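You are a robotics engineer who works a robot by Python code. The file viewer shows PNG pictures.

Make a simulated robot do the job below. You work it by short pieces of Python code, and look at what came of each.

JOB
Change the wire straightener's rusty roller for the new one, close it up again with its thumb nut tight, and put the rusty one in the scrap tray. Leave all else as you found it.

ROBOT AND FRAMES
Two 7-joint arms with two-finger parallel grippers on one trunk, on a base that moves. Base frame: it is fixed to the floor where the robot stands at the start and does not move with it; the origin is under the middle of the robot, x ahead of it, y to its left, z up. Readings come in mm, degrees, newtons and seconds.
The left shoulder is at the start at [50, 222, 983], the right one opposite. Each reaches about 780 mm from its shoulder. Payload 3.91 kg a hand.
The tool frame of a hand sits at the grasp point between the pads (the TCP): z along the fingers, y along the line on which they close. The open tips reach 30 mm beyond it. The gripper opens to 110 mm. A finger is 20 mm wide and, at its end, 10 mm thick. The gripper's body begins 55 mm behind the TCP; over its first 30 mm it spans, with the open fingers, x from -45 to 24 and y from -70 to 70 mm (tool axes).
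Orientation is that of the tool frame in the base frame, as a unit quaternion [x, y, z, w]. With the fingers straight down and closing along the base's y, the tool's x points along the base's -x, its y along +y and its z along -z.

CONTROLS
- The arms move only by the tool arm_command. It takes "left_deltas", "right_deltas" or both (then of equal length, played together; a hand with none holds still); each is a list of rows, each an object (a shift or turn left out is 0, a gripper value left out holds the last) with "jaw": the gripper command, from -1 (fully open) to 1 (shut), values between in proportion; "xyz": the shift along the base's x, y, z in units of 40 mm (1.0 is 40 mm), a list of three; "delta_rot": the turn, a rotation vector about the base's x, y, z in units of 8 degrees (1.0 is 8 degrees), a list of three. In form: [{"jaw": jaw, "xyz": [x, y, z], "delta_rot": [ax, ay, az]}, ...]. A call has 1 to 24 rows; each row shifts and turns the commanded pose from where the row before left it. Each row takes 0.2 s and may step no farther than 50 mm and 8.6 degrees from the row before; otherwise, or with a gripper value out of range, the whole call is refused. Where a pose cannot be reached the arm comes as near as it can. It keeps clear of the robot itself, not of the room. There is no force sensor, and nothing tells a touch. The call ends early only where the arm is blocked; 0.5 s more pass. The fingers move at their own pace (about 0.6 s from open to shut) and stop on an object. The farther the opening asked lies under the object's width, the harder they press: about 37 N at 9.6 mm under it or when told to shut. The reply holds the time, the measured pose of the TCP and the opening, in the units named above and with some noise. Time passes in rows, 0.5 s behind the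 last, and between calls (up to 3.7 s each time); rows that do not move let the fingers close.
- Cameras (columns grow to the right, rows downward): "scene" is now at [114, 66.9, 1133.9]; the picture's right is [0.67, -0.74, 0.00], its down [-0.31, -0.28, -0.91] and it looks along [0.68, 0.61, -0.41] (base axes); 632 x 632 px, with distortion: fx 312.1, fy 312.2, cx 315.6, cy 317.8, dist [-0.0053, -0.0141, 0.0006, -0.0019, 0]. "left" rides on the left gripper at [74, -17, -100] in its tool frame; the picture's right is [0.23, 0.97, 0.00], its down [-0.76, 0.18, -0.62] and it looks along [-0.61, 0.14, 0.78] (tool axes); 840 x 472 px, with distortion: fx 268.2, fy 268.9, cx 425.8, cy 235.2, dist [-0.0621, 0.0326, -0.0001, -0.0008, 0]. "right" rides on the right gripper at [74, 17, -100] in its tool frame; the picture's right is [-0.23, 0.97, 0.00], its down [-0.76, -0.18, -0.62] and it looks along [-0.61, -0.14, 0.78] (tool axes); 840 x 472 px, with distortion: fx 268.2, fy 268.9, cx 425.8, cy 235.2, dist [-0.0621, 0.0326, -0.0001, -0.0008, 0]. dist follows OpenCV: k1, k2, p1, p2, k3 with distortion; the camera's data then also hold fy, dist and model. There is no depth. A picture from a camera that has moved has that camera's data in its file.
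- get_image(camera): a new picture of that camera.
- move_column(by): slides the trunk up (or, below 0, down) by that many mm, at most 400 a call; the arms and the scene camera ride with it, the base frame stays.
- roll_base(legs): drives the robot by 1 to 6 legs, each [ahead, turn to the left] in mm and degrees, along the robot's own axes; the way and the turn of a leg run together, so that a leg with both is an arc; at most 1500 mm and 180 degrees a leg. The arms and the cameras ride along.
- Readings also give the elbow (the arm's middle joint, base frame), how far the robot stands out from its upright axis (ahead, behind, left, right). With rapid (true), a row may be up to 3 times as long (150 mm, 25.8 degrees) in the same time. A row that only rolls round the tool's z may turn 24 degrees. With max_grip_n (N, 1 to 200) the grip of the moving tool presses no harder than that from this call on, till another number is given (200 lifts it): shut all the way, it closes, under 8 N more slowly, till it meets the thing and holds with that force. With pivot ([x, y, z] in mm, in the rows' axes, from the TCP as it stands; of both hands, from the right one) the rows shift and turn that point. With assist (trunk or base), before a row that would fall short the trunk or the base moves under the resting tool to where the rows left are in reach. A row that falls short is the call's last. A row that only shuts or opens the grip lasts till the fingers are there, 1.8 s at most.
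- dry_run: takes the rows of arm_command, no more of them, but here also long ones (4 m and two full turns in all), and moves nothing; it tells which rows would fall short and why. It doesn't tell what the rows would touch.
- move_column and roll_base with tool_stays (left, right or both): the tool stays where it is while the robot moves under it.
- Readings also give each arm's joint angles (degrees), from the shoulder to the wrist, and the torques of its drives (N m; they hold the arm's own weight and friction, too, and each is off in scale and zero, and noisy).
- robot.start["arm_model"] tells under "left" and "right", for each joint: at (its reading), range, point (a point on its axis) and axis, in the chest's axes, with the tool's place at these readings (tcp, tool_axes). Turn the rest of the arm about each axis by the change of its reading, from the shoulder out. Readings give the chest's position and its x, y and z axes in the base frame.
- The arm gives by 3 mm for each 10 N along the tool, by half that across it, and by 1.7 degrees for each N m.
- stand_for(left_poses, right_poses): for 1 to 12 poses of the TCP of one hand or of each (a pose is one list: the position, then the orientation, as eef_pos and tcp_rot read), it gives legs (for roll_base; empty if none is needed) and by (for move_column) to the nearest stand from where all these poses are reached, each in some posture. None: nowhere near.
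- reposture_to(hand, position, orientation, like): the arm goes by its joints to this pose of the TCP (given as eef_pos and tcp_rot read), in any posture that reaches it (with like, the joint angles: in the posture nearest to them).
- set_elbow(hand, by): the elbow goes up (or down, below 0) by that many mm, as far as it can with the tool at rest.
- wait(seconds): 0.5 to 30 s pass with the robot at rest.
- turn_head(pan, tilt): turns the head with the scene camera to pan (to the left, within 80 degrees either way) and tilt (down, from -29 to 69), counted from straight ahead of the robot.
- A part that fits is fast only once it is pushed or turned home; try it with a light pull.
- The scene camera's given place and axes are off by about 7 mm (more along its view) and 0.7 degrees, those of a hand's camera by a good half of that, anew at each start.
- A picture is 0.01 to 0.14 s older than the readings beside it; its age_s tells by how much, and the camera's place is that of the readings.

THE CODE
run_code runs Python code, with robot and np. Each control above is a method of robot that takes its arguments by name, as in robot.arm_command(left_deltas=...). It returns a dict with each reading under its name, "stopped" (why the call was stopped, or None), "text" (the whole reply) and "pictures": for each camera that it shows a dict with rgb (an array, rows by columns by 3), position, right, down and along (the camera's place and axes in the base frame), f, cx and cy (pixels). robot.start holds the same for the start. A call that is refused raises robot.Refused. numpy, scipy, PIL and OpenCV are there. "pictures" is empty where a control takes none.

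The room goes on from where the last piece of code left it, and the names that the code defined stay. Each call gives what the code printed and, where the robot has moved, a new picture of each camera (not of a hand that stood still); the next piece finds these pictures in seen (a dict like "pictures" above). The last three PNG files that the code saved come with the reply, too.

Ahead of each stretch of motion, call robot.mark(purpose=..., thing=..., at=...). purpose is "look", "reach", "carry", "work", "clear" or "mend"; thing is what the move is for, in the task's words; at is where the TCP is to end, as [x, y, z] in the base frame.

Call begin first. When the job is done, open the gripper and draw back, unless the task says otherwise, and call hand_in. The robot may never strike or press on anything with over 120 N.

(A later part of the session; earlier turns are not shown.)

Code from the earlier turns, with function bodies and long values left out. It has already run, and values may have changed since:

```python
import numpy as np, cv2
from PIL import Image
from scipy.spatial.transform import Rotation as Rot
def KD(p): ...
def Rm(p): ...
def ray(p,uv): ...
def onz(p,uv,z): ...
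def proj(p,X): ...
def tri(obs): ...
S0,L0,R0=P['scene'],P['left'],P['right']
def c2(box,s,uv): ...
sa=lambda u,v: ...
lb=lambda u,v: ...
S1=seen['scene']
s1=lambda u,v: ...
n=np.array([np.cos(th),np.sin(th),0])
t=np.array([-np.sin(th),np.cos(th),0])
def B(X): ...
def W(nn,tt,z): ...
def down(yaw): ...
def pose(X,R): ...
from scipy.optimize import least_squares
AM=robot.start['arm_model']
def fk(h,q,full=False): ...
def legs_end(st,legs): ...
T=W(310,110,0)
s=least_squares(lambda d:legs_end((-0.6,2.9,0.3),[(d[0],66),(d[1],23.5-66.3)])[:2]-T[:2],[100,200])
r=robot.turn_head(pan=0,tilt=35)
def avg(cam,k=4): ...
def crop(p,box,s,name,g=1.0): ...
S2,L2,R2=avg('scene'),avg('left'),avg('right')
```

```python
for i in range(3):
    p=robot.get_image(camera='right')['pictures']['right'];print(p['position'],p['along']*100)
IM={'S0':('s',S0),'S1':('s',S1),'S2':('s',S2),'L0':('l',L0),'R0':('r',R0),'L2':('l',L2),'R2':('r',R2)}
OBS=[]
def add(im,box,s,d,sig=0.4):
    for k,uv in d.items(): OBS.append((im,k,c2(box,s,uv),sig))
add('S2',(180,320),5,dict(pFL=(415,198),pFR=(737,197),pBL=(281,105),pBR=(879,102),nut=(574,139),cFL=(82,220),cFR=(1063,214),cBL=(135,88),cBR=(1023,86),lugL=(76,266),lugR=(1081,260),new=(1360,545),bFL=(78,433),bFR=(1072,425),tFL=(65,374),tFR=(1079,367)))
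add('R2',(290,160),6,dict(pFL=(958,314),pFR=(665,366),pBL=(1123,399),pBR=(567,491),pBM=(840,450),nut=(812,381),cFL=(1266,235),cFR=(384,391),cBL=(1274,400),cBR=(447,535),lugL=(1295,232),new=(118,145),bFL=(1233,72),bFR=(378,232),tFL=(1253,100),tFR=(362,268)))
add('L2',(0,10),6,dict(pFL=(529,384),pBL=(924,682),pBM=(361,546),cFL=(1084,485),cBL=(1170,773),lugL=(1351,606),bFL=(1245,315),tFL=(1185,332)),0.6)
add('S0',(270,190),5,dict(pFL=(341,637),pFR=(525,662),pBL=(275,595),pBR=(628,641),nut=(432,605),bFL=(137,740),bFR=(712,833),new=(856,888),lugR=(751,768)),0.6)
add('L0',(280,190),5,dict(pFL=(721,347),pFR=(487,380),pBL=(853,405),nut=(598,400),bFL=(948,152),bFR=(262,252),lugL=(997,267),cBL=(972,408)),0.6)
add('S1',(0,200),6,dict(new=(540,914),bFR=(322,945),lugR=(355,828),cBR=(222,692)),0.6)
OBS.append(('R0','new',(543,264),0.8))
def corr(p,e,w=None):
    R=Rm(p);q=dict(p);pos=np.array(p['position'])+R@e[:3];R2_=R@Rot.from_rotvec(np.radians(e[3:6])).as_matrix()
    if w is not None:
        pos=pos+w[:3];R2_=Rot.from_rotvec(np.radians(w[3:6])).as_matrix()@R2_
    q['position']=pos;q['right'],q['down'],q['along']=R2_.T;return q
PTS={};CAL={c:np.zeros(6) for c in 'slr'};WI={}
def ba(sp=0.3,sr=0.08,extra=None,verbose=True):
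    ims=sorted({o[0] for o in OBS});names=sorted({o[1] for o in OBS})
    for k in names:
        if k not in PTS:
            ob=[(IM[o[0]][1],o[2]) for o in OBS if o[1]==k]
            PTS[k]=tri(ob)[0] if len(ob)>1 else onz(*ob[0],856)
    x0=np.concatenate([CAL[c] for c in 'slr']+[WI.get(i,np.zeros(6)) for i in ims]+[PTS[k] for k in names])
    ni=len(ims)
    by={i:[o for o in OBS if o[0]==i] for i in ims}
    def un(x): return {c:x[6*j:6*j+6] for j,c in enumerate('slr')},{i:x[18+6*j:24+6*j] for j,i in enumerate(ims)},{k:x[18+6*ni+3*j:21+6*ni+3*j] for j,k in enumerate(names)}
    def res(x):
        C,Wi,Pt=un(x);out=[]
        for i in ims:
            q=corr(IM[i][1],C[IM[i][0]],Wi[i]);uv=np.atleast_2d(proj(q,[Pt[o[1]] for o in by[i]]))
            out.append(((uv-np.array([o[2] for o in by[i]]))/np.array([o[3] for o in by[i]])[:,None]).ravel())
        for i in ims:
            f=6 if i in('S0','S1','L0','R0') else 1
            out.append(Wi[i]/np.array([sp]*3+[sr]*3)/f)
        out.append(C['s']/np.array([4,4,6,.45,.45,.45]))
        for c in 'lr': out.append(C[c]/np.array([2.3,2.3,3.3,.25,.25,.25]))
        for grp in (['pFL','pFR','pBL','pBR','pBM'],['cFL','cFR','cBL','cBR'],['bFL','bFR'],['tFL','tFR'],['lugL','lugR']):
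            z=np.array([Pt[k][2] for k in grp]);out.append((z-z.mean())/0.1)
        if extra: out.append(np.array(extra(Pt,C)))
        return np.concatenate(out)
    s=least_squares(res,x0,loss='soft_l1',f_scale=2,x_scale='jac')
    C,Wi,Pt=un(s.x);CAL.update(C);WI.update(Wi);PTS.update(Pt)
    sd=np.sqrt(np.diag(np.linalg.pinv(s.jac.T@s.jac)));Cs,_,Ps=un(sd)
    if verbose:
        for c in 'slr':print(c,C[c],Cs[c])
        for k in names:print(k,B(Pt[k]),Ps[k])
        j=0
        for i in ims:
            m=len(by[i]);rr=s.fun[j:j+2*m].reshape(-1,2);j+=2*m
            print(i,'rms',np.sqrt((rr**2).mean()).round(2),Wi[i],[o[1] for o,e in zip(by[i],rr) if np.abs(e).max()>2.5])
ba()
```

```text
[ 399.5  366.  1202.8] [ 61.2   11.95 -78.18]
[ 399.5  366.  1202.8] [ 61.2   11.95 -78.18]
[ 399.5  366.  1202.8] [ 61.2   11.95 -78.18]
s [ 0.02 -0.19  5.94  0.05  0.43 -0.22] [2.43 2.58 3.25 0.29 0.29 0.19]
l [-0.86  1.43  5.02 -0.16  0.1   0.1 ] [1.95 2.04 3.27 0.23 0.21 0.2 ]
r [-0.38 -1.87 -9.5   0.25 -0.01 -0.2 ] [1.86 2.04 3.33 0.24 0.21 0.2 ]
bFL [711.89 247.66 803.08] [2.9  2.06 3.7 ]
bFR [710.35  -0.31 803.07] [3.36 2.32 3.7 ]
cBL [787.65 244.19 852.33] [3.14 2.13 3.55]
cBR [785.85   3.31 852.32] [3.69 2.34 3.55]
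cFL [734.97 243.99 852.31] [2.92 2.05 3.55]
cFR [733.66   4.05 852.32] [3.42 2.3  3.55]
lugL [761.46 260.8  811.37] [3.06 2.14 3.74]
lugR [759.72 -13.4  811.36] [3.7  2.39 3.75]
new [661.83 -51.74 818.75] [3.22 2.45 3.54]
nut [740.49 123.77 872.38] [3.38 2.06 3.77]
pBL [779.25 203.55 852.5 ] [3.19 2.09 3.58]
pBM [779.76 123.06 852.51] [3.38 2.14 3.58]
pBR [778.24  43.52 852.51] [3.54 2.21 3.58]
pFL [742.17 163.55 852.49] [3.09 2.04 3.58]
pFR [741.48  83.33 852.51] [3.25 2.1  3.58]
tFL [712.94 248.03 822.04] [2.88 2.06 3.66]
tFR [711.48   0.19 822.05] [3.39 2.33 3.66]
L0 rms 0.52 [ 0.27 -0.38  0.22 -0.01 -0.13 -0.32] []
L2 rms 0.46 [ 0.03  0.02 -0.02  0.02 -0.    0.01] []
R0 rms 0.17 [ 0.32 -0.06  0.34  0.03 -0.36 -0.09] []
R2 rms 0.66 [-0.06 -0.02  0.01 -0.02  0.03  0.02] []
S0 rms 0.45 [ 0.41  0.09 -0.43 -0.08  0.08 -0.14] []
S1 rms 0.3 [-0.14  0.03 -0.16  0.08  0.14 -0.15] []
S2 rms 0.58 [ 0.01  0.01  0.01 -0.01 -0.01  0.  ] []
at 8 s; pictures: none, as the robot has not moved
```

```python
def CP(i): return corr(IM[i][1],CAL[IM[i][0]],WI.get(i))
for uv in [(577,188),(627,172),(643,140),(622,110),(578,99),(530,109),(506,143),(524,177)]:
    X=onz(CP('S2'),c2((180,320),5,uv),PTS['nut'][2])-PTS['nut'];print(np.hypot(*X[:2]).round(1),(np.degrees(np.arctan2(X[1],X[0]))%45).round(1),end=' | ')
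print()
ST=dict(r)
def upd(r):
    ST.update({k:v for k,v in r.items() if k!='pictures'});return r
def cur(h): return np.array(ST[h+'_eef_pos'],float),Rot.from_quat(ST[h+'_tcp_rot'])
def yaw_of(R): x=R.as_matrix()[:,0];return np.degrees(np.arctan2(x[1],x[0]))
def jaw(g): return float(np.clip(1-g/55,-1,1))
def show(h):
    p,R=cur(h);z=R.as_matrix()[:,2]
    print(h,'B',B(p),'yaw %.2f'%yaw_of(R),'tilt',np.degrees(z[:2]),'gap',ST[h+'_finger_gap'],'q',ST[h+'_joint angles'],'tq',ST[h+'_joint torques'],'elb',B(np.array(ST[h+'_elbow'])),ST['stopped'])
def rows_from(ps,Rs,gs=None):
    out=[]
    for i in range(1,len(ps)):
        d={'xyz':[float(v) for v in (ps[i]-ps[i-1])/40],'delta_rot':[float(v) for v in np.degrees((Rs[i]*Rs[i-1].inv()).as_rotvec())/8]}
        if gs is not None and gs[i] is not None: d['jaw']=jaw(gs[i])
        out.append(d)
    return out
def ease(N,a=0.25):
    u=(np.arange(N)+.5)/N;v=np.minimum(1,np.minimum(u,1-u)/a+0.15);return np.r_[0,np.cumsum(v)/v.sum()]
def path(p0,R0,way,dyaw,N,gap=None,a=0.25,Rend=None):
    # smooth curve through control points (Bezier), turn dyaw about z, ending upright
    C=np.array([p0]+list(way),float)
    def bez(u):
        Q=C.copy()
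        while len(Q)>1:Q=Q[:-1]*(1-u)+Q[1:]*u
        return Q[0]
    D=np.array([bez(u) for u in np.linspace(0,1,200)]);L=np.r_[0,np.cumsum(np.linalg.norm(np.diff(D,axis=0),axis=1))]+np.linspace(0,1e-6,200)
    s=ease(N,a);ps=[np.array([np.interp(u*L[-1],L,D[:,k]) for k in range(3)]) for u in s]
    y0=yaw_of(R0);Re=Rend if Rend is not None else down(y0+dyaw)
    fix=((Rot.from_euler('z',-dyaw,degrees=True)*Re)*R0.inv()).as_rotvec()
    Rs=[Rot.from_euler('z',dyaw*u,degrees=True)*Rot.from_rotvec(fix*u)*R0 for u in s]
    return rows_from(ps,Rs,None if gap is None else [gap]*(N+1))
show('right');show('left')
p0,R_0=cur('right')
for dy in (-240,-270,-290,-310):
    rows=path(p0,R_0,[W(740,124,1040),W(740,124,935)],dy,20)
    print(dy,robot.dry_run(right_deltas=rows)['text'])
```

```text
18.0 28.0 | 18.0 24.4 | 16.7 20.5 | 15.7 21.3 | 15.2 21.3 | 15.9 22.8 | 16.2 29.0 | 17.8 30.0 | 
right B [ 584.84  159.09 1103.3 ] yaw -155.99 tilt [ 0.02 -0.11] gap 110.2 q [124.8, 0.6, -65.4, 81.8, -55.3, 115.2, -83.1] tq [8.3, 3.84, 4.93, -3.23, 0.14, 0.07, 0.08] elb [ 601.46  -96.87 1160.  ] None
left B [ 684.83  510.68 1077.4 ] yaw -155.87 tilt [-0.11 -0.02] gap 110.1 q [-11.5, 131.2, 28.3, 81.5, 129.5, -105.5, 11.9] tq [7.59, 7.58, 4.49, -3.99, 0.1, -0.14, -0.02] elb [ 413.01  551.12 1174.8 ] None
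-240 every row is in reach
-270 every row is in reach
-290 every row is in reach
-310 every row is in reach
at 8 s; pictures: scene
```

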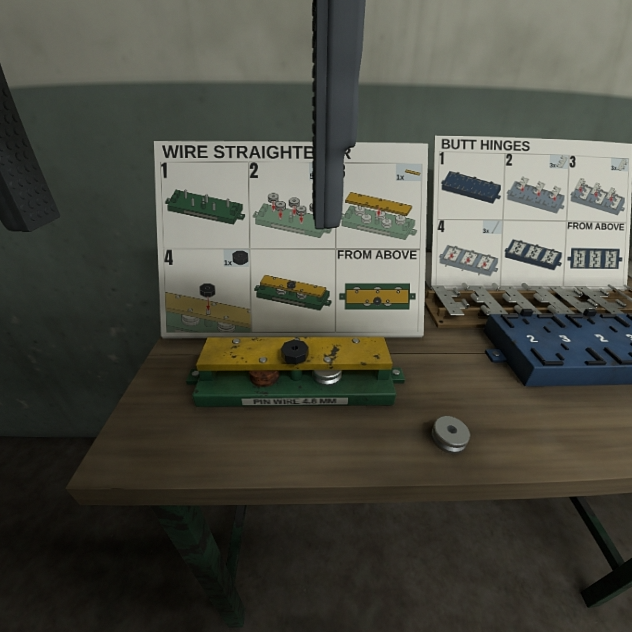

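```python
def go(h,rows,**k):
    r=upd(robot.arm_command(**{h+'_deltas':rows},**k));show(h);return r
robot.mark(purpose='reach',thing='thumb nut',at=[float(v) for v in W(740,124,886)])
rows=path(p0,R_0,[W(690,135,1090),W(725,128,990)],-170,12,gap=56,a=0.2)
print(max(np.linalg.norm(x['delta_rot'])*8 for x in rows))
r=go('right',rows,rapid=True)
R3=avg('right');IM['R3']=('r',R3);ST3=dict(ST)
def ann(i,box,s,name,g=1.3,keys=None):
    crop(IM[i][1],box,s,name,g);im=cv2.imread(name);q=CP(i)
    for k in keys or PTS:
        u=(proj(q,PTS[k])-np.array(box[:2])+.5)*s-.5
        if np.abs(u).max()<5000:
            cv2.circle(im,tuple(int(round(v)) for v in u),2,(0,0,255),-1);cv2.putText(im,k,(int(u[0])+8,int(u[1])-8),0,0.45,(255,0,255),1)
    cv2.imwrite(name,im)
print({k:proj(CP('R3'),PTS[k]) for k in PTS})
```

```text
16.55844756663311
right B [723.94 129.14 989.1 ] yaw 34.08 tilt [ 0.25 -0.04] gap 56.2 q [141.0, 2.0, -122.4, 78.7, -33.7, 81.0, 46.2] tq [10.5, 4.47, 3.93, -5.14, 0.06, 0.03, 0.06] elb [ 556.94 -105.97 1207.  ] None
{'bFL': array([319.96, 144.66]), 'bFR': array([545.82, 137.06]), 'cBL': array([278.44,  71.64]), 'cBR': array([585.62,  59.77]), 'cFL': array([299.87, 138.23]), 'cFR': array([566.43, 128.89]), 'lugL': array([290.28,  98.21]), 'lugR': array([573.93,  87.62]), 'new': array([585.37, 182.67]), 'nut': array([432.61, 132.35]), 'pBL': array([331.46,  80.6 ]), 'pBM': array([431.62,  74.54]), 'pBR': array([531.92,  72.96]), 'pFL': array([386.71, 125.41]), 'pFR': array([478.46, 122.48]), 'tFL': array([313.62, 149.99]), 'tFR': array([552.15, 141.97])}
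at 11 s; pictures: scene, right
```

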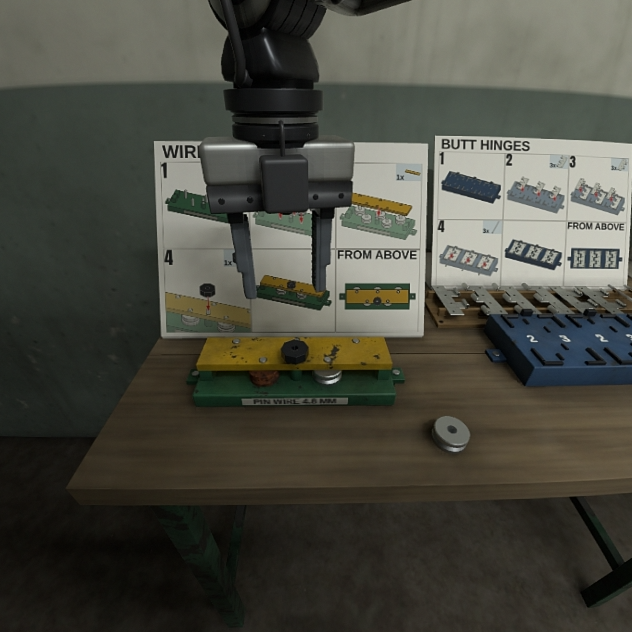

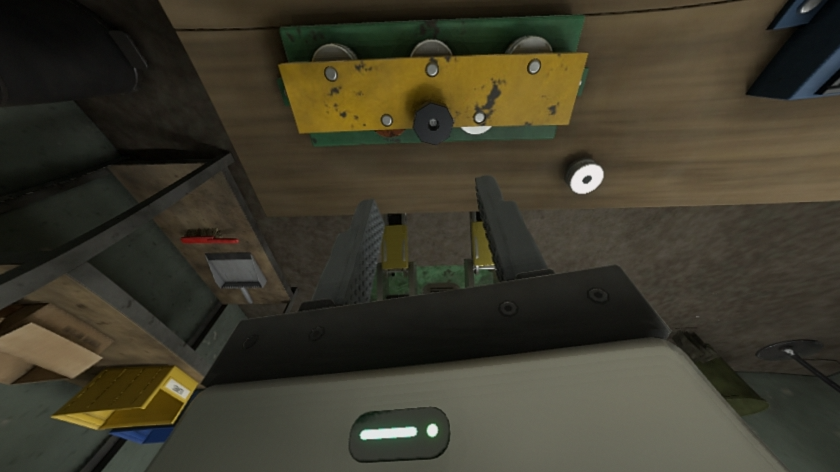

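```python
ann('R3',(265,30,625,210),4,'a.png')
crop(R3,(330,160,560,320),5,'b.png',1.5)
crop(R3,(40,220,300,460),4,'c.png',1.5)
```

```text
at 11 s; pictures: a.png, b.png, c.png
```

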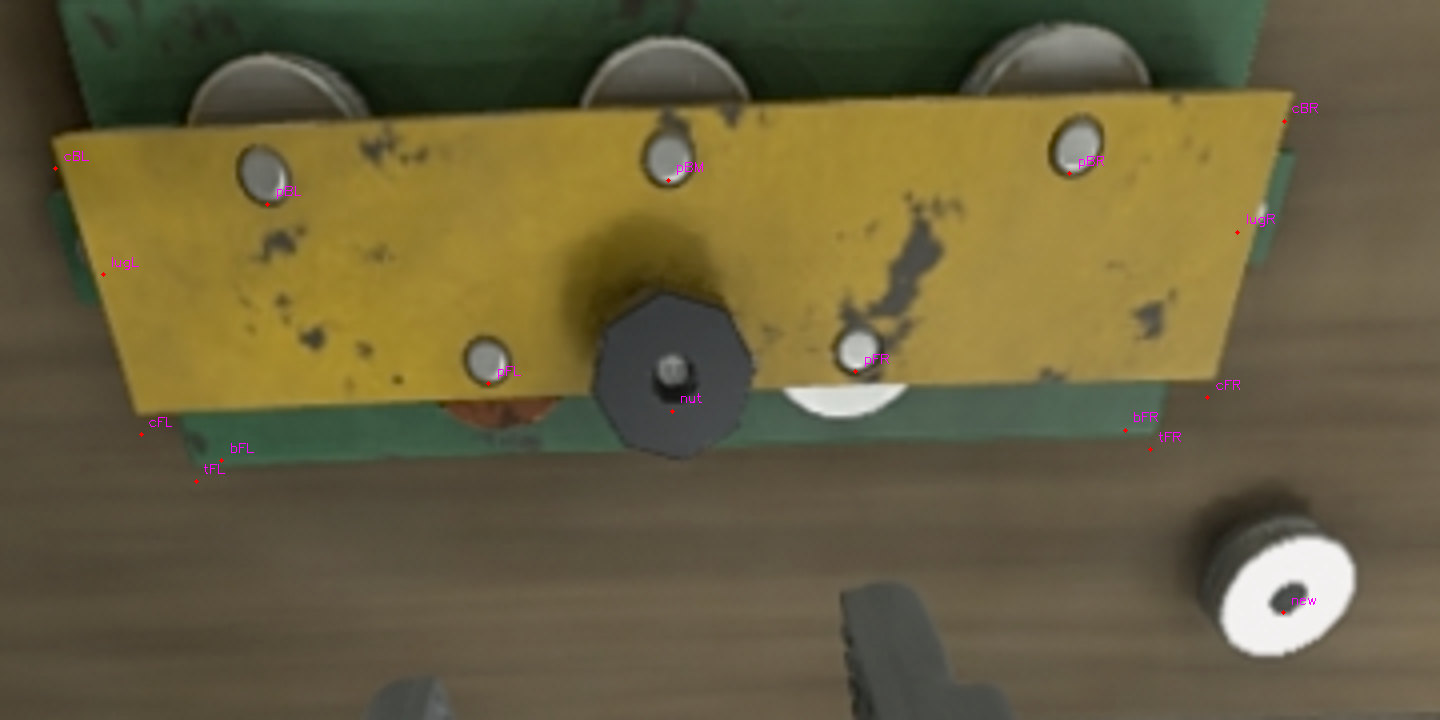

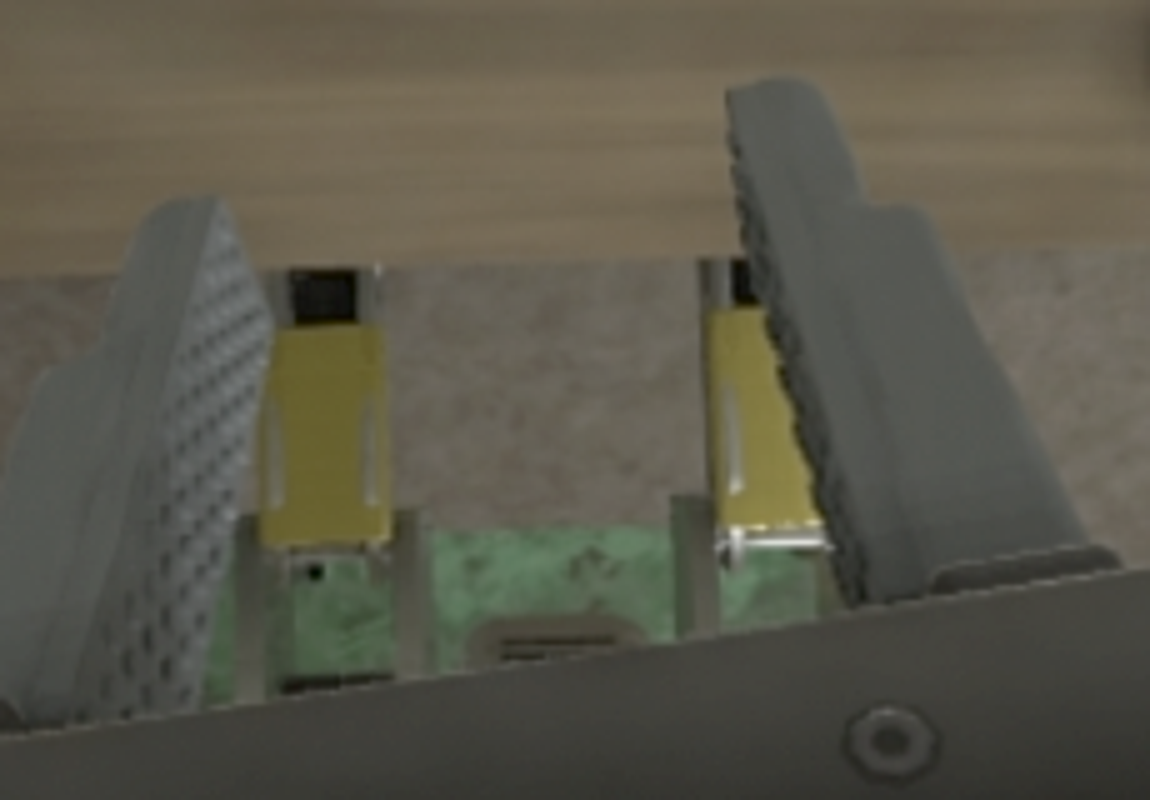

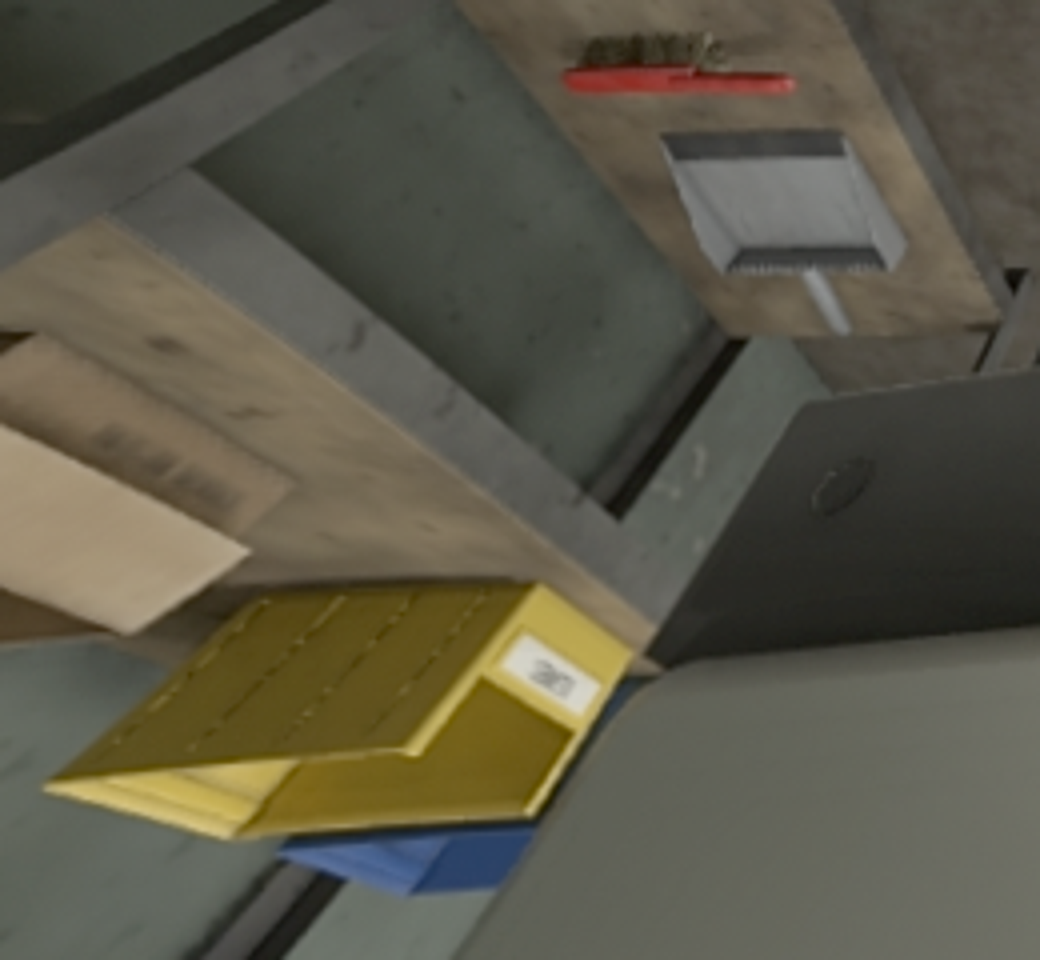

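```python
add('R3',(265,30),4,dict(pFL=(487,360),pFR=(858,349),pBL=(264,175),pBM=(669,157),pBR=(1077,146),cBL=(52,141),cBR=(1294,94),cFL=(137,415),cFR=(1217,377),nut=(674,377),new=(1289,598),tFL=(193,466),tFR=(1157,436)))
ba()
for uv in [(668,293),(727,311),(756,368),(737,432),(680,461),(621,443),(592,385),(610,322)]:
    X=onz(CP('R3'),c2((265,30),4,uv),PTS['nut'][2])-PTS['nut'];print(np.hypot(*X[:2]).round(1),(np.degrees(np.arctan2(X[1],X[0]))%45).round(1),end=' | ')
```

```text
s [ 0.63  0.02  7.8   0.08  0.42 -0.22] [1.84 2.48 1.88 0.27 0.25 0.16]
l [-1.35  1.89  7.22 -0.18  0.12  0.07] [1.66 1.92 2.46 0.23 0.19 0.19]
r [-0.08 -0.93 -7.52  0.26 -0.04 -0.26] [0.9  1.69 2.24 0.18 0.15 0.17]
bFL [714.2  247.4  801.19] [0.75 0.78 2.62]
bFR [712.73  -1.15 801.18] [1.08 0.85 2.62]
cBL [790.05 243.76 850.62] [0.85 0.84 2.52]
cBR [788.28   2.55 850.62] [1.01 0.86 2.52]
cFL [737.15 243.82 850.62] [0.71 0.76 2.52]
cFR [736.08   2.96 850.62] [0.88 0.83 2.52]
lugL [763.82 260.59 809.59] [0.91 0.89 2.68]
lugR [762.09 -14.27 809.58] [1.48 0.97 2.69]
new [664.14 -52.73 816.73] [0.87 0.96 2.57]
nut [744.59 123.15 869.05] [0.72 0.6  2.52]
pBL [782.11 203.26 850.62] [0.8  0.73 2.53]
pBM [781.83 122.8  850.64] [0.83 0.66 2.53]
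pBR [780.99  42.69 850.63] [0.93 0.76 2.53]
pFL [744.74 163.21 850.62] [0.69 0.61 2.53]
pFR [744.06  82.84 850.62] [0.76 0.64 2.53]
tFL [714.97 247.84 820.75] [0.68 0.75 2.57]
tFR [713.28  -0.59 820.77] [0.83 0.83 2.57]
L0 rms 0.58 [ 0.24 -0.17  0.25  0.01 -0.13 -0.31] []
L2 rms 0.46 [ 0.04  0.01 -0.02  0.02 -0.    0.01] []
R0 rms 0.17 [ 0.32 -0.06  0.33  0.03 -0.36 -0.09] []
R2 rms 0.69 [-0.06 -0.01  0.04 -0.01  0.03 -0.  ] []
R3 rms 0.3 [-0.02 -0.   -0.03  0.02 -0.    0.02] []
S0 rms 0.56 [ 0.27 -0.13 -0.45 -0.13  0.13 -0.19] []
S1 rms 0.3 [-0.2   0.04 -0.2   0.09  0.16 -0.12] []
S2 rms 0.63 [ 0.02  0.01  0.01 -0.01 -0.02  0.  ] []
16.0 26.2 | 16.3 27.3 | 16.6 27.7 | 17.3 26.6 | 17.3 26.3 | 17.3 27.0 | 16.7 26.4 | 16.5 26.5 |
at 11 s; pictures: none, as the robot has not moved
```

```python
p0,R_0=cur('right')
dy=-85.8-yaw_of(R_0)
N=PTS['nut'].copy()
rows=path(p0,R_0,[[N[0],N[1],970],[N[0],N[1],915]],dy,9,gap=48,a=0.2)
print(max(np.linalg.norm(x['delta_rot'])*8 for x in rows))
r=go('right',rows,rapid=True)
R4=avg('right');IM['R4']=('r',R4);ST4=dict(ST)
def toolann(i,st,h,box,s,name,g=1.4):
    ann(i,box,s,name,g);im=cv2.imread(name);q=corr(IM[i][1],CAL[IM[i][0]])
    p=np.array(st[h+'_eef_pos']);R=Rot.from_quat(st[h+'_tcp_rot']);gp=st[h+'_finger_gap']/2
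    for sy in(-1,1):
        for x in(-10,10):
            for y in(gp,gp+10):
                u=(proj(q,p+R.apply([x,sy*y,30]))-np.array(box[:2])+.5)*s-.5
                cv2.circle(im,tuple(int(round(v)) for v in u),2,(0,255,0),-1)
    cv2.imwrite(name,im)
toolann('R4',ST4,'right',(300,20,580,300),4,'a.png')
```

```text
15.325484127282845
right B [744.99 122.39 914.9 ] yaw -86.03 tilt [-0.16 -0.01] gap 48.3 q [140.3, -3.7, -136.2, 82.6, -26.1, 67.0, 159.0] tq [11.03, 5.18, 2.89, -5.43, 0.02, 0.05, 0.03] elb [ 560.63  -79.66 1199.2 ] None
at 13 s; pictures: scene, right, a.png
```

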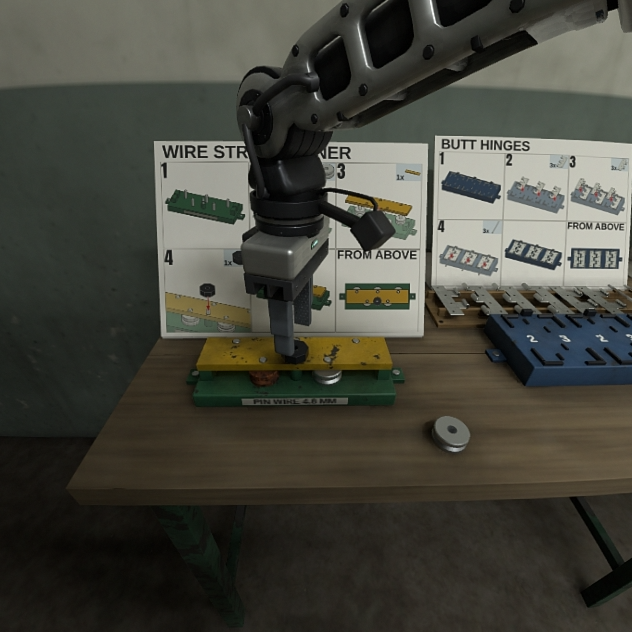

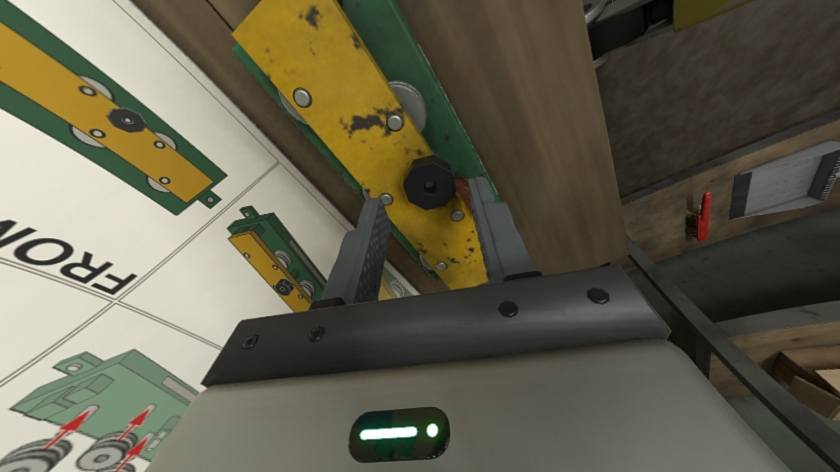

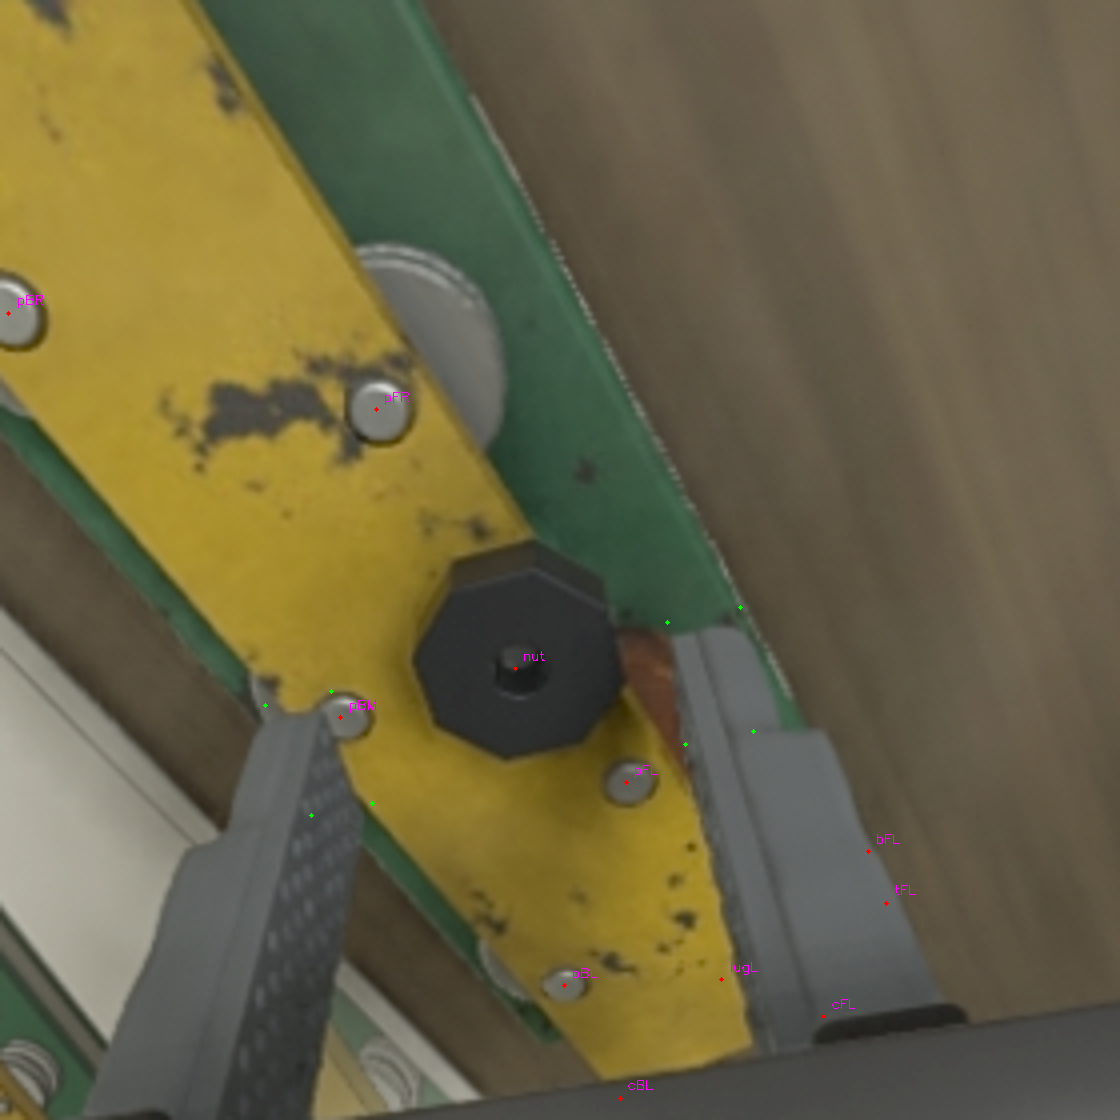

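```python
def tiles(items,name,s=10,g=1.5,hw=20,cols=3):
    T=[]
    for p,(u,v) in items:
        a=p['rgb'];a=(255*(a/255.)**(1/g)).astype(np.uint8)
        im=np.array(Image.fromarray(a).crop((u-hw,v-hw,u+hw,v+hw)).resize((2*hw*s,2*hw*s),Image.BICUBIC)).copy()
        for k in range(-hw,hw):
            if (u+k)%5==0:
                x=int((k+hw+.5)*s);cv2.line(im,(x,0),(x,8),(255,0,0),1)
                if (u+k)%10==0:cv2.putText(im,str(u+k),(x-14,22),0,.45,(255,255,0),1)
            if (v+k)%5==0:
                y=int((k+hw+.5)*s);cv2.line(im,(0,y),(8,y),(255,0,0),1)
                if (v+k)%10==0:cv2.putText(im,str(v+k),(10,y+4),0,.45,(255,255,0),1)
        T.append(im)
    while len(T)%cols:T.append(np.zeros_like(T[0]))
    Image.fromarray(np.vstack([np.hstack(T[i:i+cols]) for i in range(0,len(T),cols)])).save(name)
tiles([(R0,(330,222)),(R3,(370,215)),(R4,(378,212)),(R0,(538,182)),(R3,(488,192)),(R4,(480,192))],'a.png',s=10,hw=22)
crop(R4,(220,0,420,140),6,'b.png',1.3)
```

```text
at 13 s; pictures: a.png, b.png
```

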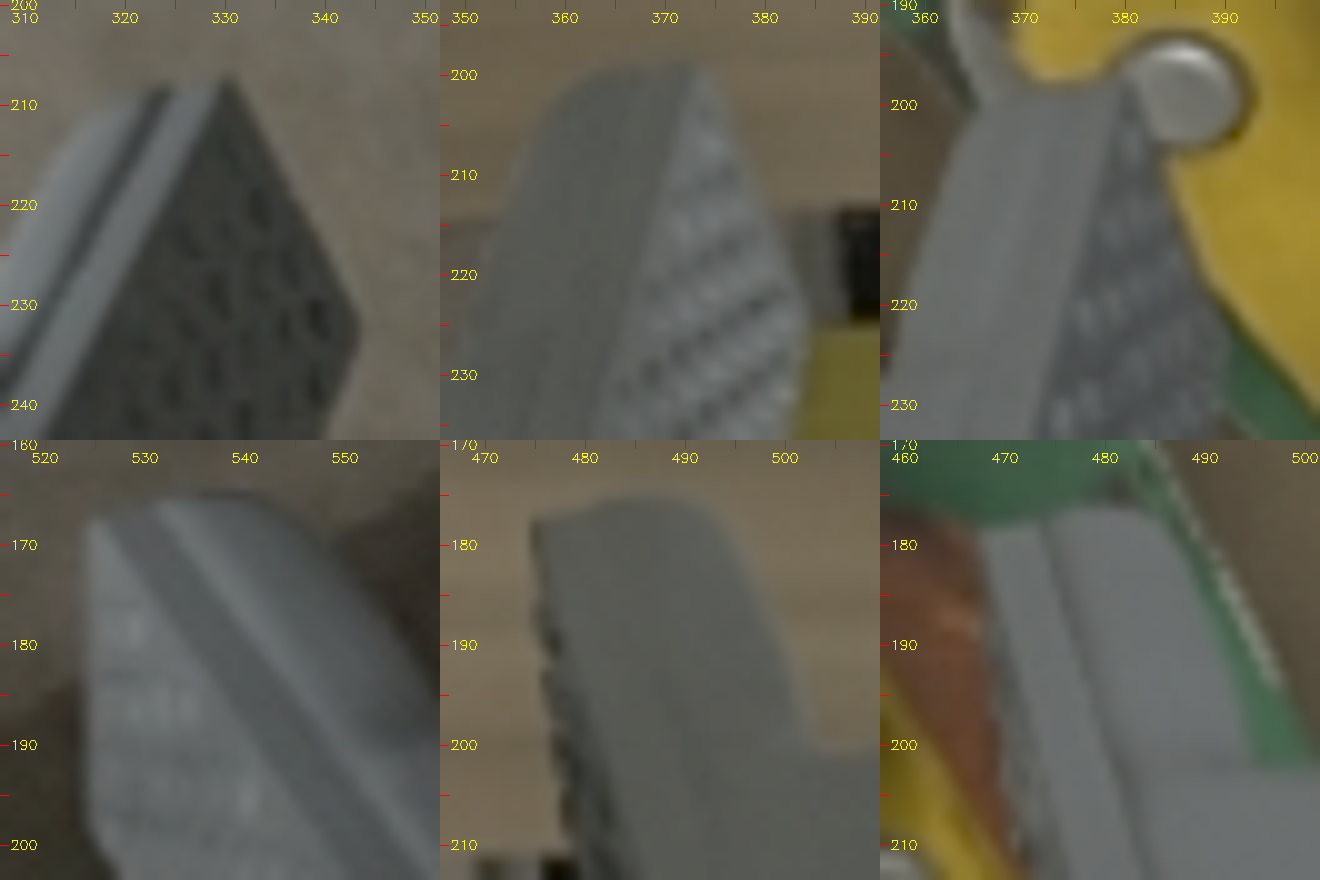

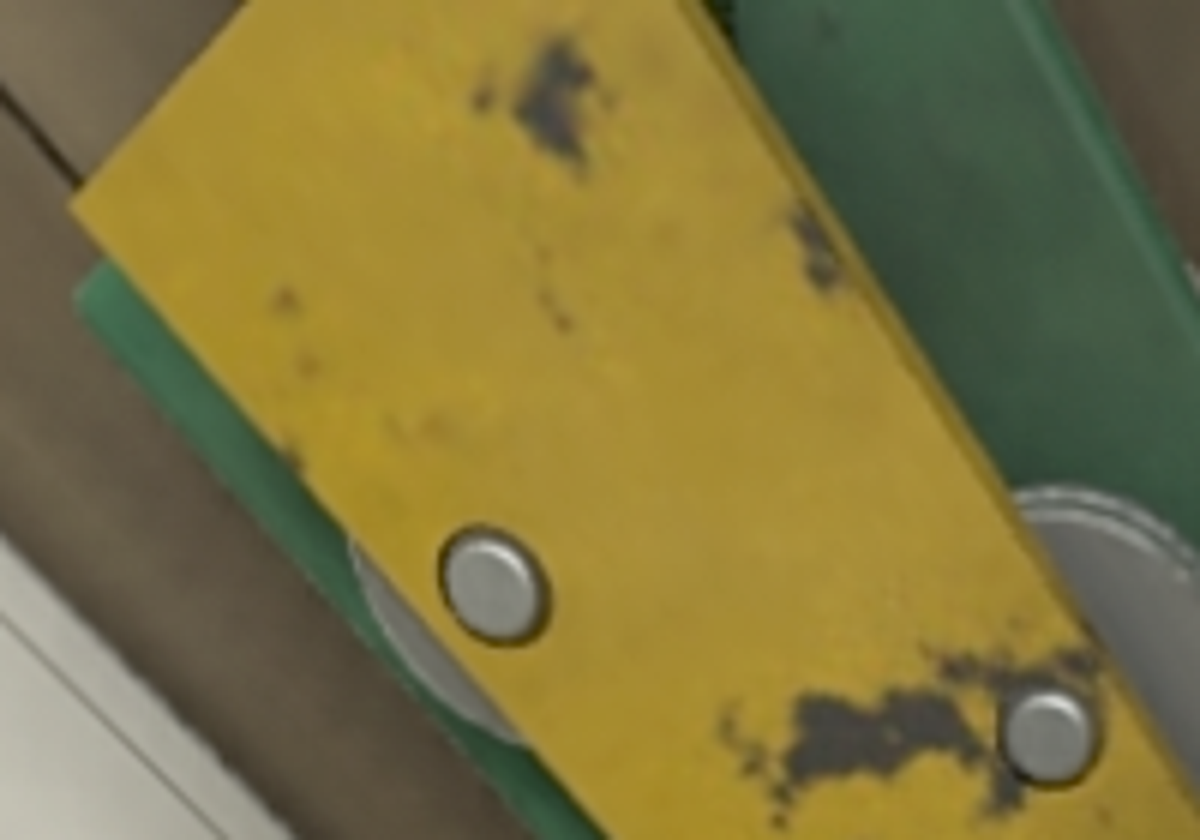

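```python
add('R4',(300,20),4,dict(pFL=(630,782),pFR=(381,411),pBL=(566,984),nut=(521,665),pBM=(345,716)))
add('R4',(220,0),6,dict(pBR=(494,585),cBR=(68,208)))
def incam(p,st,h):
    # camera dict expressed in tool frame
    P_=np.array(st[h+'_eef_pos']);R=Rot.from_quat(st[h+'_tcp_rot']).inv();q=dict(p)
    q['position']=R.apply(np.array(p['position'])-P_)
    for a in('right','down','along'):q[a]=R.apply(p[a])
    return q
for p,st in((R0,robot.start),(R3,ST3),(R4,ST4)):
    q=incam(p,st,'right');print(q['position'],q['right']*100,q['along']*100)
TC={'r':incam(R0,robot.start,'right'),'l':incam(L0,robot.start,'left')}
FO=[(110.2,-1,1,(330.3,207.0)),(110.2,-1,-1,(343.8,232.0)),(110.2,1,1,(524.2,167.5)),(110.2,1,-1,(524.3,198.0)),(56.2,-1,1,(373.5,198.3)),(56.2,-1,-1,(384.5,224.5)),(56.2,1,1,(474.7,177.5)),(48.3,-1,1,(380.3,197)),(48.3,1,1,(467.3,179))]
def fres(e,w,z,g0):
    q=corr(TC['r'],e);return (proj(q,[[sx*w,sy*(g/2+g0),z] for g,sy,sx,_ in FO])-np.array([o[3] for o in FO])).ravel()
s=least_squares(lambda x:np.r_[fres(np.r_[x[:3],CAL['r'][3:]],x[3],30,x[4])],[0,0,0,10,0]);print(s.x,s.fun)
ba()
s=least_squares(lambda x:np.r_[fres(CAL['r']+np.r_[0,0,0,0,0,0],*x)],[10,30,0]);print(s.x,s.fun)
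```

```text
[ 72.   18.5 -98.3] [-22.63  97.41   0.05] [-60.68 -14.14  78.22]
[ 75.45  17.21 -99.2 ] [-22.68  97.4    0.06] [-60.57 -14.16  78.3 ]
[ 72.64  16.55 -99.66] [-22.75  97.38   0.17] [-60.67 -14.31  78.2 ]
[-1.87 -2.03 -9.24  9.61  1.  ] [ 0.44 -0.02 -0.02  0.06  0.18  0.25  0.27  0.17  0.09 -0.25 -0.41 -0.08 -0.29  0.1  -0.22 -0.29 -0.05  0.03]
s [ 0.29  0.08  7.95  0.13  0.44 -0.25] [1.79 2.44 1.78 0.27 0.25 0.15]
l [-1.93  1.73  7.32 -0.18  0.11  0.07] [1.55 1.85 2.44 0.22 0.18 0.18]
r [-0.61 -0.77 -7.36  0.23  0.03 -0.23] [0.58 1.53 1.95 0.13 0.12 0.16]
bFL [713.99 247.3  801.86] [0.63 0.59 2.54]
bFR [712.62  -0.78 801.85] [0.91 0.67 2.55]
cBL [789.64 243.64 851.33] [0.58 0.56 2.46]
cBR [788.3    3.03 851.34] [0.65 0.62 2.46]
cFL [736.87 243.69 851.32] [0.55 0.52 2.46]
cFR [735.91   3.35 851.33] [0.6  0.63 2.46]
lugL [763.49 260.47 810.31] [0.75 0.67 2.61]
lugR [761.92 -13.89 810.29] [1.31 0.79 2.61]
new [664.11 -52.33 817.41] [0.75 0.74 2.5 ]
nut [744.13 123.27 869.37] [0.39 0.39 2.45]
pBL [781.79 203.2  851.2 ] [0.49 0.49 2.46]
pBM [781.38 123.01 851.22] [0.45 0.43 2.46]
pBR [780.69  42.84 851.21] [0.54 0.51 2.46]
pFL [744.46 163.33 851.21] [0.4  0.41 2.45]
pFR [743.87  83.34 851.22] [0.41 0.42 2.46]
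tFL [714.74 247.69 821.4 ] [0.56 0.54 2.5 ]
tFR [713.15  -0.25 821.42] [0.63 0.64 2.5 ]
L0 rms 0.57 [ 0.34 -0.    0.16  0.07 -0.16 -0.27] []
L2 rms 0.5 [ 0.05  0.   -0.02  0.02 -0.    0.01] []
R0 rms 0.16 [ 0.3  -0.01  0.33  0.06 -0.34 -0.06] []
R2 rms 0.71 [-0.11 -0.01  0.01 -0.03  0.05  0.02] []
R3 rms 0.4 [-0.02 -0.03  0.06  0.02  0.    0.05] []
R4 rms 0.55 [ 0.05  0.03 -0.06  0.03  0.02 -0.05] []
S0 rms 0.62 [ 0.4  -0.   -0.52 -0.15  0.13 -0.19] []
S1 rms 0.31 [-0.23  0.08 -0.17  0.12  0.14 -0.09] []
S2 rms 0.65 [ 0.01  0.01  0.01 -0.01 -0.02  0.  ] []
[ 9.17 27.19 -0.04] [-2.6   0.25 -3.14 -0.21 -1.75  0.16 -1.53 -0.52 -1.9  -0.23 -2.48 -0.59 -3.47  0.3  -2.04 -0.3  -3.4   0.26]
at 13 s; pictures: none, as the robot has not moved
```

```python
TC['r']['position']=np.array([74,17,-100.]);TC['l']['position']=np.array([74,-17,-100.])
s=least_squares(lambda x:np.r_[fres(np.r_[x[:3],CAL['r'][3:]],x[3],30,x[4])],[0,0,0,10,0]);print(s.x,s.fun)
def ex(Pt,C):
    best=None
    return fres(C['r'],FW[0],FW[1],FW[2])/0.4
FW=[9.6,30,1.0]
ba(extra=ex)
s=least_squares(lambda x:np.r_[fres(CAL['r'],*x)],[10,30,0]);print(s.x,s.fun)
def tcp_cam(p,c):
    R=Rm(p)@Rm(TC[c]).T;return np.array(p['position'])-R@TC[c]['position'],Rot.from_matrix(R)
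for p,st in((R0,robot.start),(R3,ST3),(R4,ST4)):
    a,R=tcp_cam(p,'r');print(a-st['right_eef_pos'],B(a),yaw_of(R),np.degrees(R.as_matrix()[:2,2]))
```

```text
[-0.17 -1.91 -6.92  9.62  1.  ] [ 0.42  0.01 -0.03  0.09  0.16  0.22  0.24  0.13  0.11 -0.24 -0.4  -0.07 -0.27  0.09 -0.2  -0.28 -0.03  0.02]
s [ 0.26  1.1   8.1   0.1   0.48 -0.21] [1.78 1.91 0.95 0.27 0.24 0.13]
l [-1.57  1.38  7.95 -0.17  0.11  0.12] [1.49 1.6  1.77 0.21 0.18 0.18]
r [-0.   -2.07 -6.82  0.18 -0.04 -0.19] [0.3  0.33 0.3  0.12 0.1  0.08]
bFL [713.95 247.32 800.31] [0.6  0.58 1.  ]
bFR [712.29  -1.11 800.3 ] [0.85 0.57 1.  ]
cBL [789.78 243.58 849.8 ] [0.47 0.54 0.71]
cBR [788.07   2.53 849.82] [0.55 0.43 0.71]
cFL [736.89 243.72 849.8 ] [0.47 0.5  0.71]
cFR [735.64   2.96 849.8 ] [0.51 0.5  0.71]
lugL [763.57 260.45 808.73] [0.7  0.65 1.05]
lugR [761.63 -14.3  808.71] [1.26 0.68 1.06]
new [663.59 -52.65 815.97] [0.61 0.59 0.93]
nut [743.99 123.07 867.87] [0.37 0.37 0.72]
pBL [781.85 203.1  849.68] [0.41 0.47 0.7 ]
pBM [781.34 122.77 849.7 ] [0.4  0.39 0.71]
pBR [780.52  42.44 849.69] [0.46 0.38 0.7 ]
pFL [744.38 163.2  849.7 ] [0.38 0.4  0.7 ]
pFR [743.67  83.07 849.71] [0.38 0.35 0.7 ]
tFL [714.68 247.75 819.92] [0.5  0.53 0.85]
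tFR [712.78  -0.58 819.94] [0.56 0.52 0.85]
L0 rms 0.57 [ 0.22 -0.11  0.14  0.03 -0.11 -0.31] []
L2 rms 0.5 [ 0.04  0.01 -0.02  0.02 -0.    0.01] []
R0 rms 0.14 [ 0.27 -0.05  0.28  0.03 -0.29 -0.08] []
R2 rms 0.71 [-0.12 -0.06  0.02 -0.05  0.06 -0.01] []
R3 rms 0.41 [-0.22 -0.01  0.1   0.02  0.06  0.04] []
R4 rms 0.58 [ 0.29  0.06 -0.09  0.03 -0.03 -0.06] []
S0 rms 0.62 [ 0.26 -0.06 -0.46 -0.14  0.13 -0.17] []
S1 rms 0.33 [-0.26  0.05 -0.2   0.11  0.17 -0.1 ] []
S2 rms 0.66 [ 0.01  0.01  0.   -0.01 -0.02 -0.  ] []
[ 9.61 29.97  0.97] [ 0.46  0.1   0.05  0.14  0.23  0.12  0.34  0.04  0.14 -0.19 -0.32 -0.05 -0.28  0.05 -0.16 -0.24 -0.05 -0.01]
[ 2.   1.5 -1.7] [ 273.62  -64.13 1101.9 ] 180.0 [0. 0.]
[ 1.42  0.73 -0.89] [725.54 129.25 988.21] 34.04882871160019 [ 0.32 -0.01]
[ 0.56  1.4  -0.31] [746.07 123.44 914.59] -86.09765266696527 [-0.09  0.01]
at 13 s; pictures: none, as the robot has not moved
```

```python
def true(h):
    c=h[0];p=robot.get_image(camera=h)['pictures'][h];a,R=tcp_cam(p,c);return a,R
def tshow(h):
    a,R=true(h);print('  true',B(a),'yaw %.2f'%yaw_of(R),np.degrees(B(R.as_matrix()[:,2])[:2]));return a,R
p0,R_0=true('right')
N=PTS['nut'].copy()
rows=path(p0,R_0,[[N[0],N[1],905],[N[0],N[1],883.5]],-85.8-yaw_of(R_0),4)
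r=go('right',rows+[{'jaw':1}]);tshow('right')
R5=avg('right');IM['R5']=('r',R5);ST5=dict(ST)
toolann('R5',ST5,'right',(330,120,530,300),5,'a.png')
```

```text
right B [742.38 121.89 884.4 ] yaw -85.54 tilt [ 0. -0.] gap 30.8 q [138.2, -4.4, -137.4, 85.4, -27.5, 62.1, 159.8] tq [10.58, 4.66, 2.33, -6.02, -0.27, -0.26, 0.12] elb [ 569.67  -75.19 1193.9 ] None
  true [743.79 123.13 883.83] yaw -85.63 [ 0.06 -0.01]
at 16 s; pictures: scene, right, a.png
```

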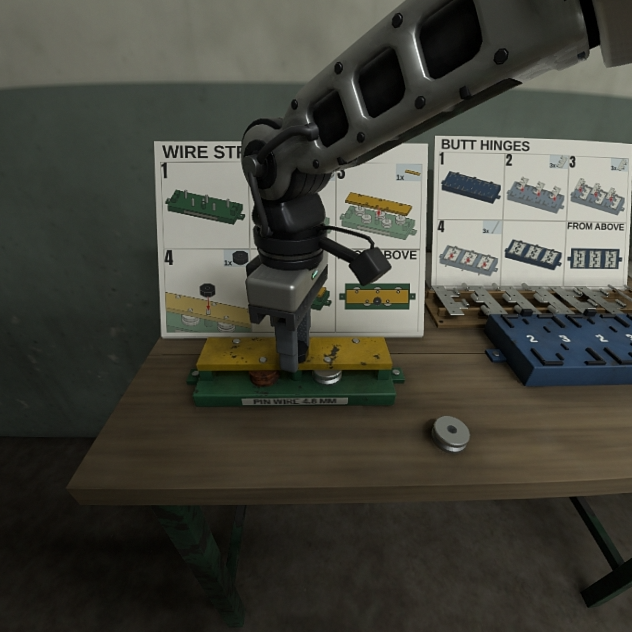

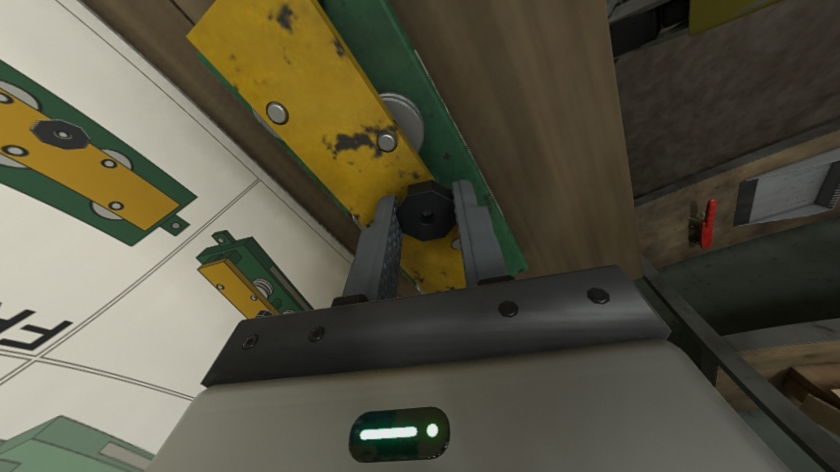

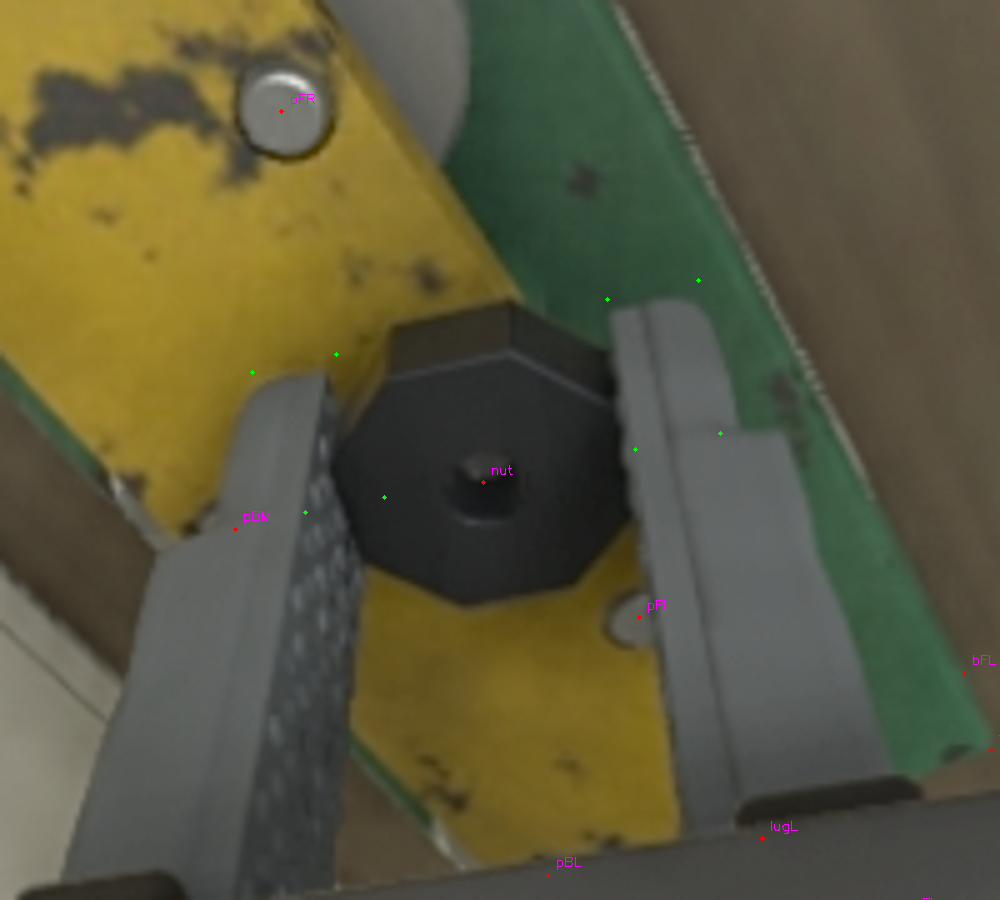

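```python
robot.mark(purpose='work',thing='thumb nut',at=[float(N[0]),float(N[1]),885.])
def roll(steps,dz=0):
    tot=sum(abs(s) for s in steps)
    return [({'delta_rot':[0,0,s/8],'xyz':[0,0,dz*abs(s)/tot/40]} if dz else {'delta_rot':[0,0,s/8]}) for s in steps]
steps=[5,8,12,18]+[22]*12+[12,6];print(sum(steps))
r=go('right',roll(steps));tshow('right')
R6=avg('right');IM['R6']=('r',R6);ST6=dict(ST)
ann('R6',(330,120,530,300),5,'a.png',1.5)
crop(avg('scene'),(230,290,370,400),7,'b.png',1.5)
```

```text
325
right B [743.06 121.7  885.6 ] yaw -120.25 tilt [0.1  0.06] gap 30.8 q [105.9, 11.4, -93.3, 85.7, -74.5, 91.0, -141.7] tq [10.87, 2.12, 5.67, -2.0, 0.0, 0.21, 0.0] elb [ 644.08 -149.31 1064.4 ] None
  true [743.77 122.98 885.11] yaw -120.22 [0.15 0.04]
at 20 s; pictures: scene, right, a.png, b.png
```

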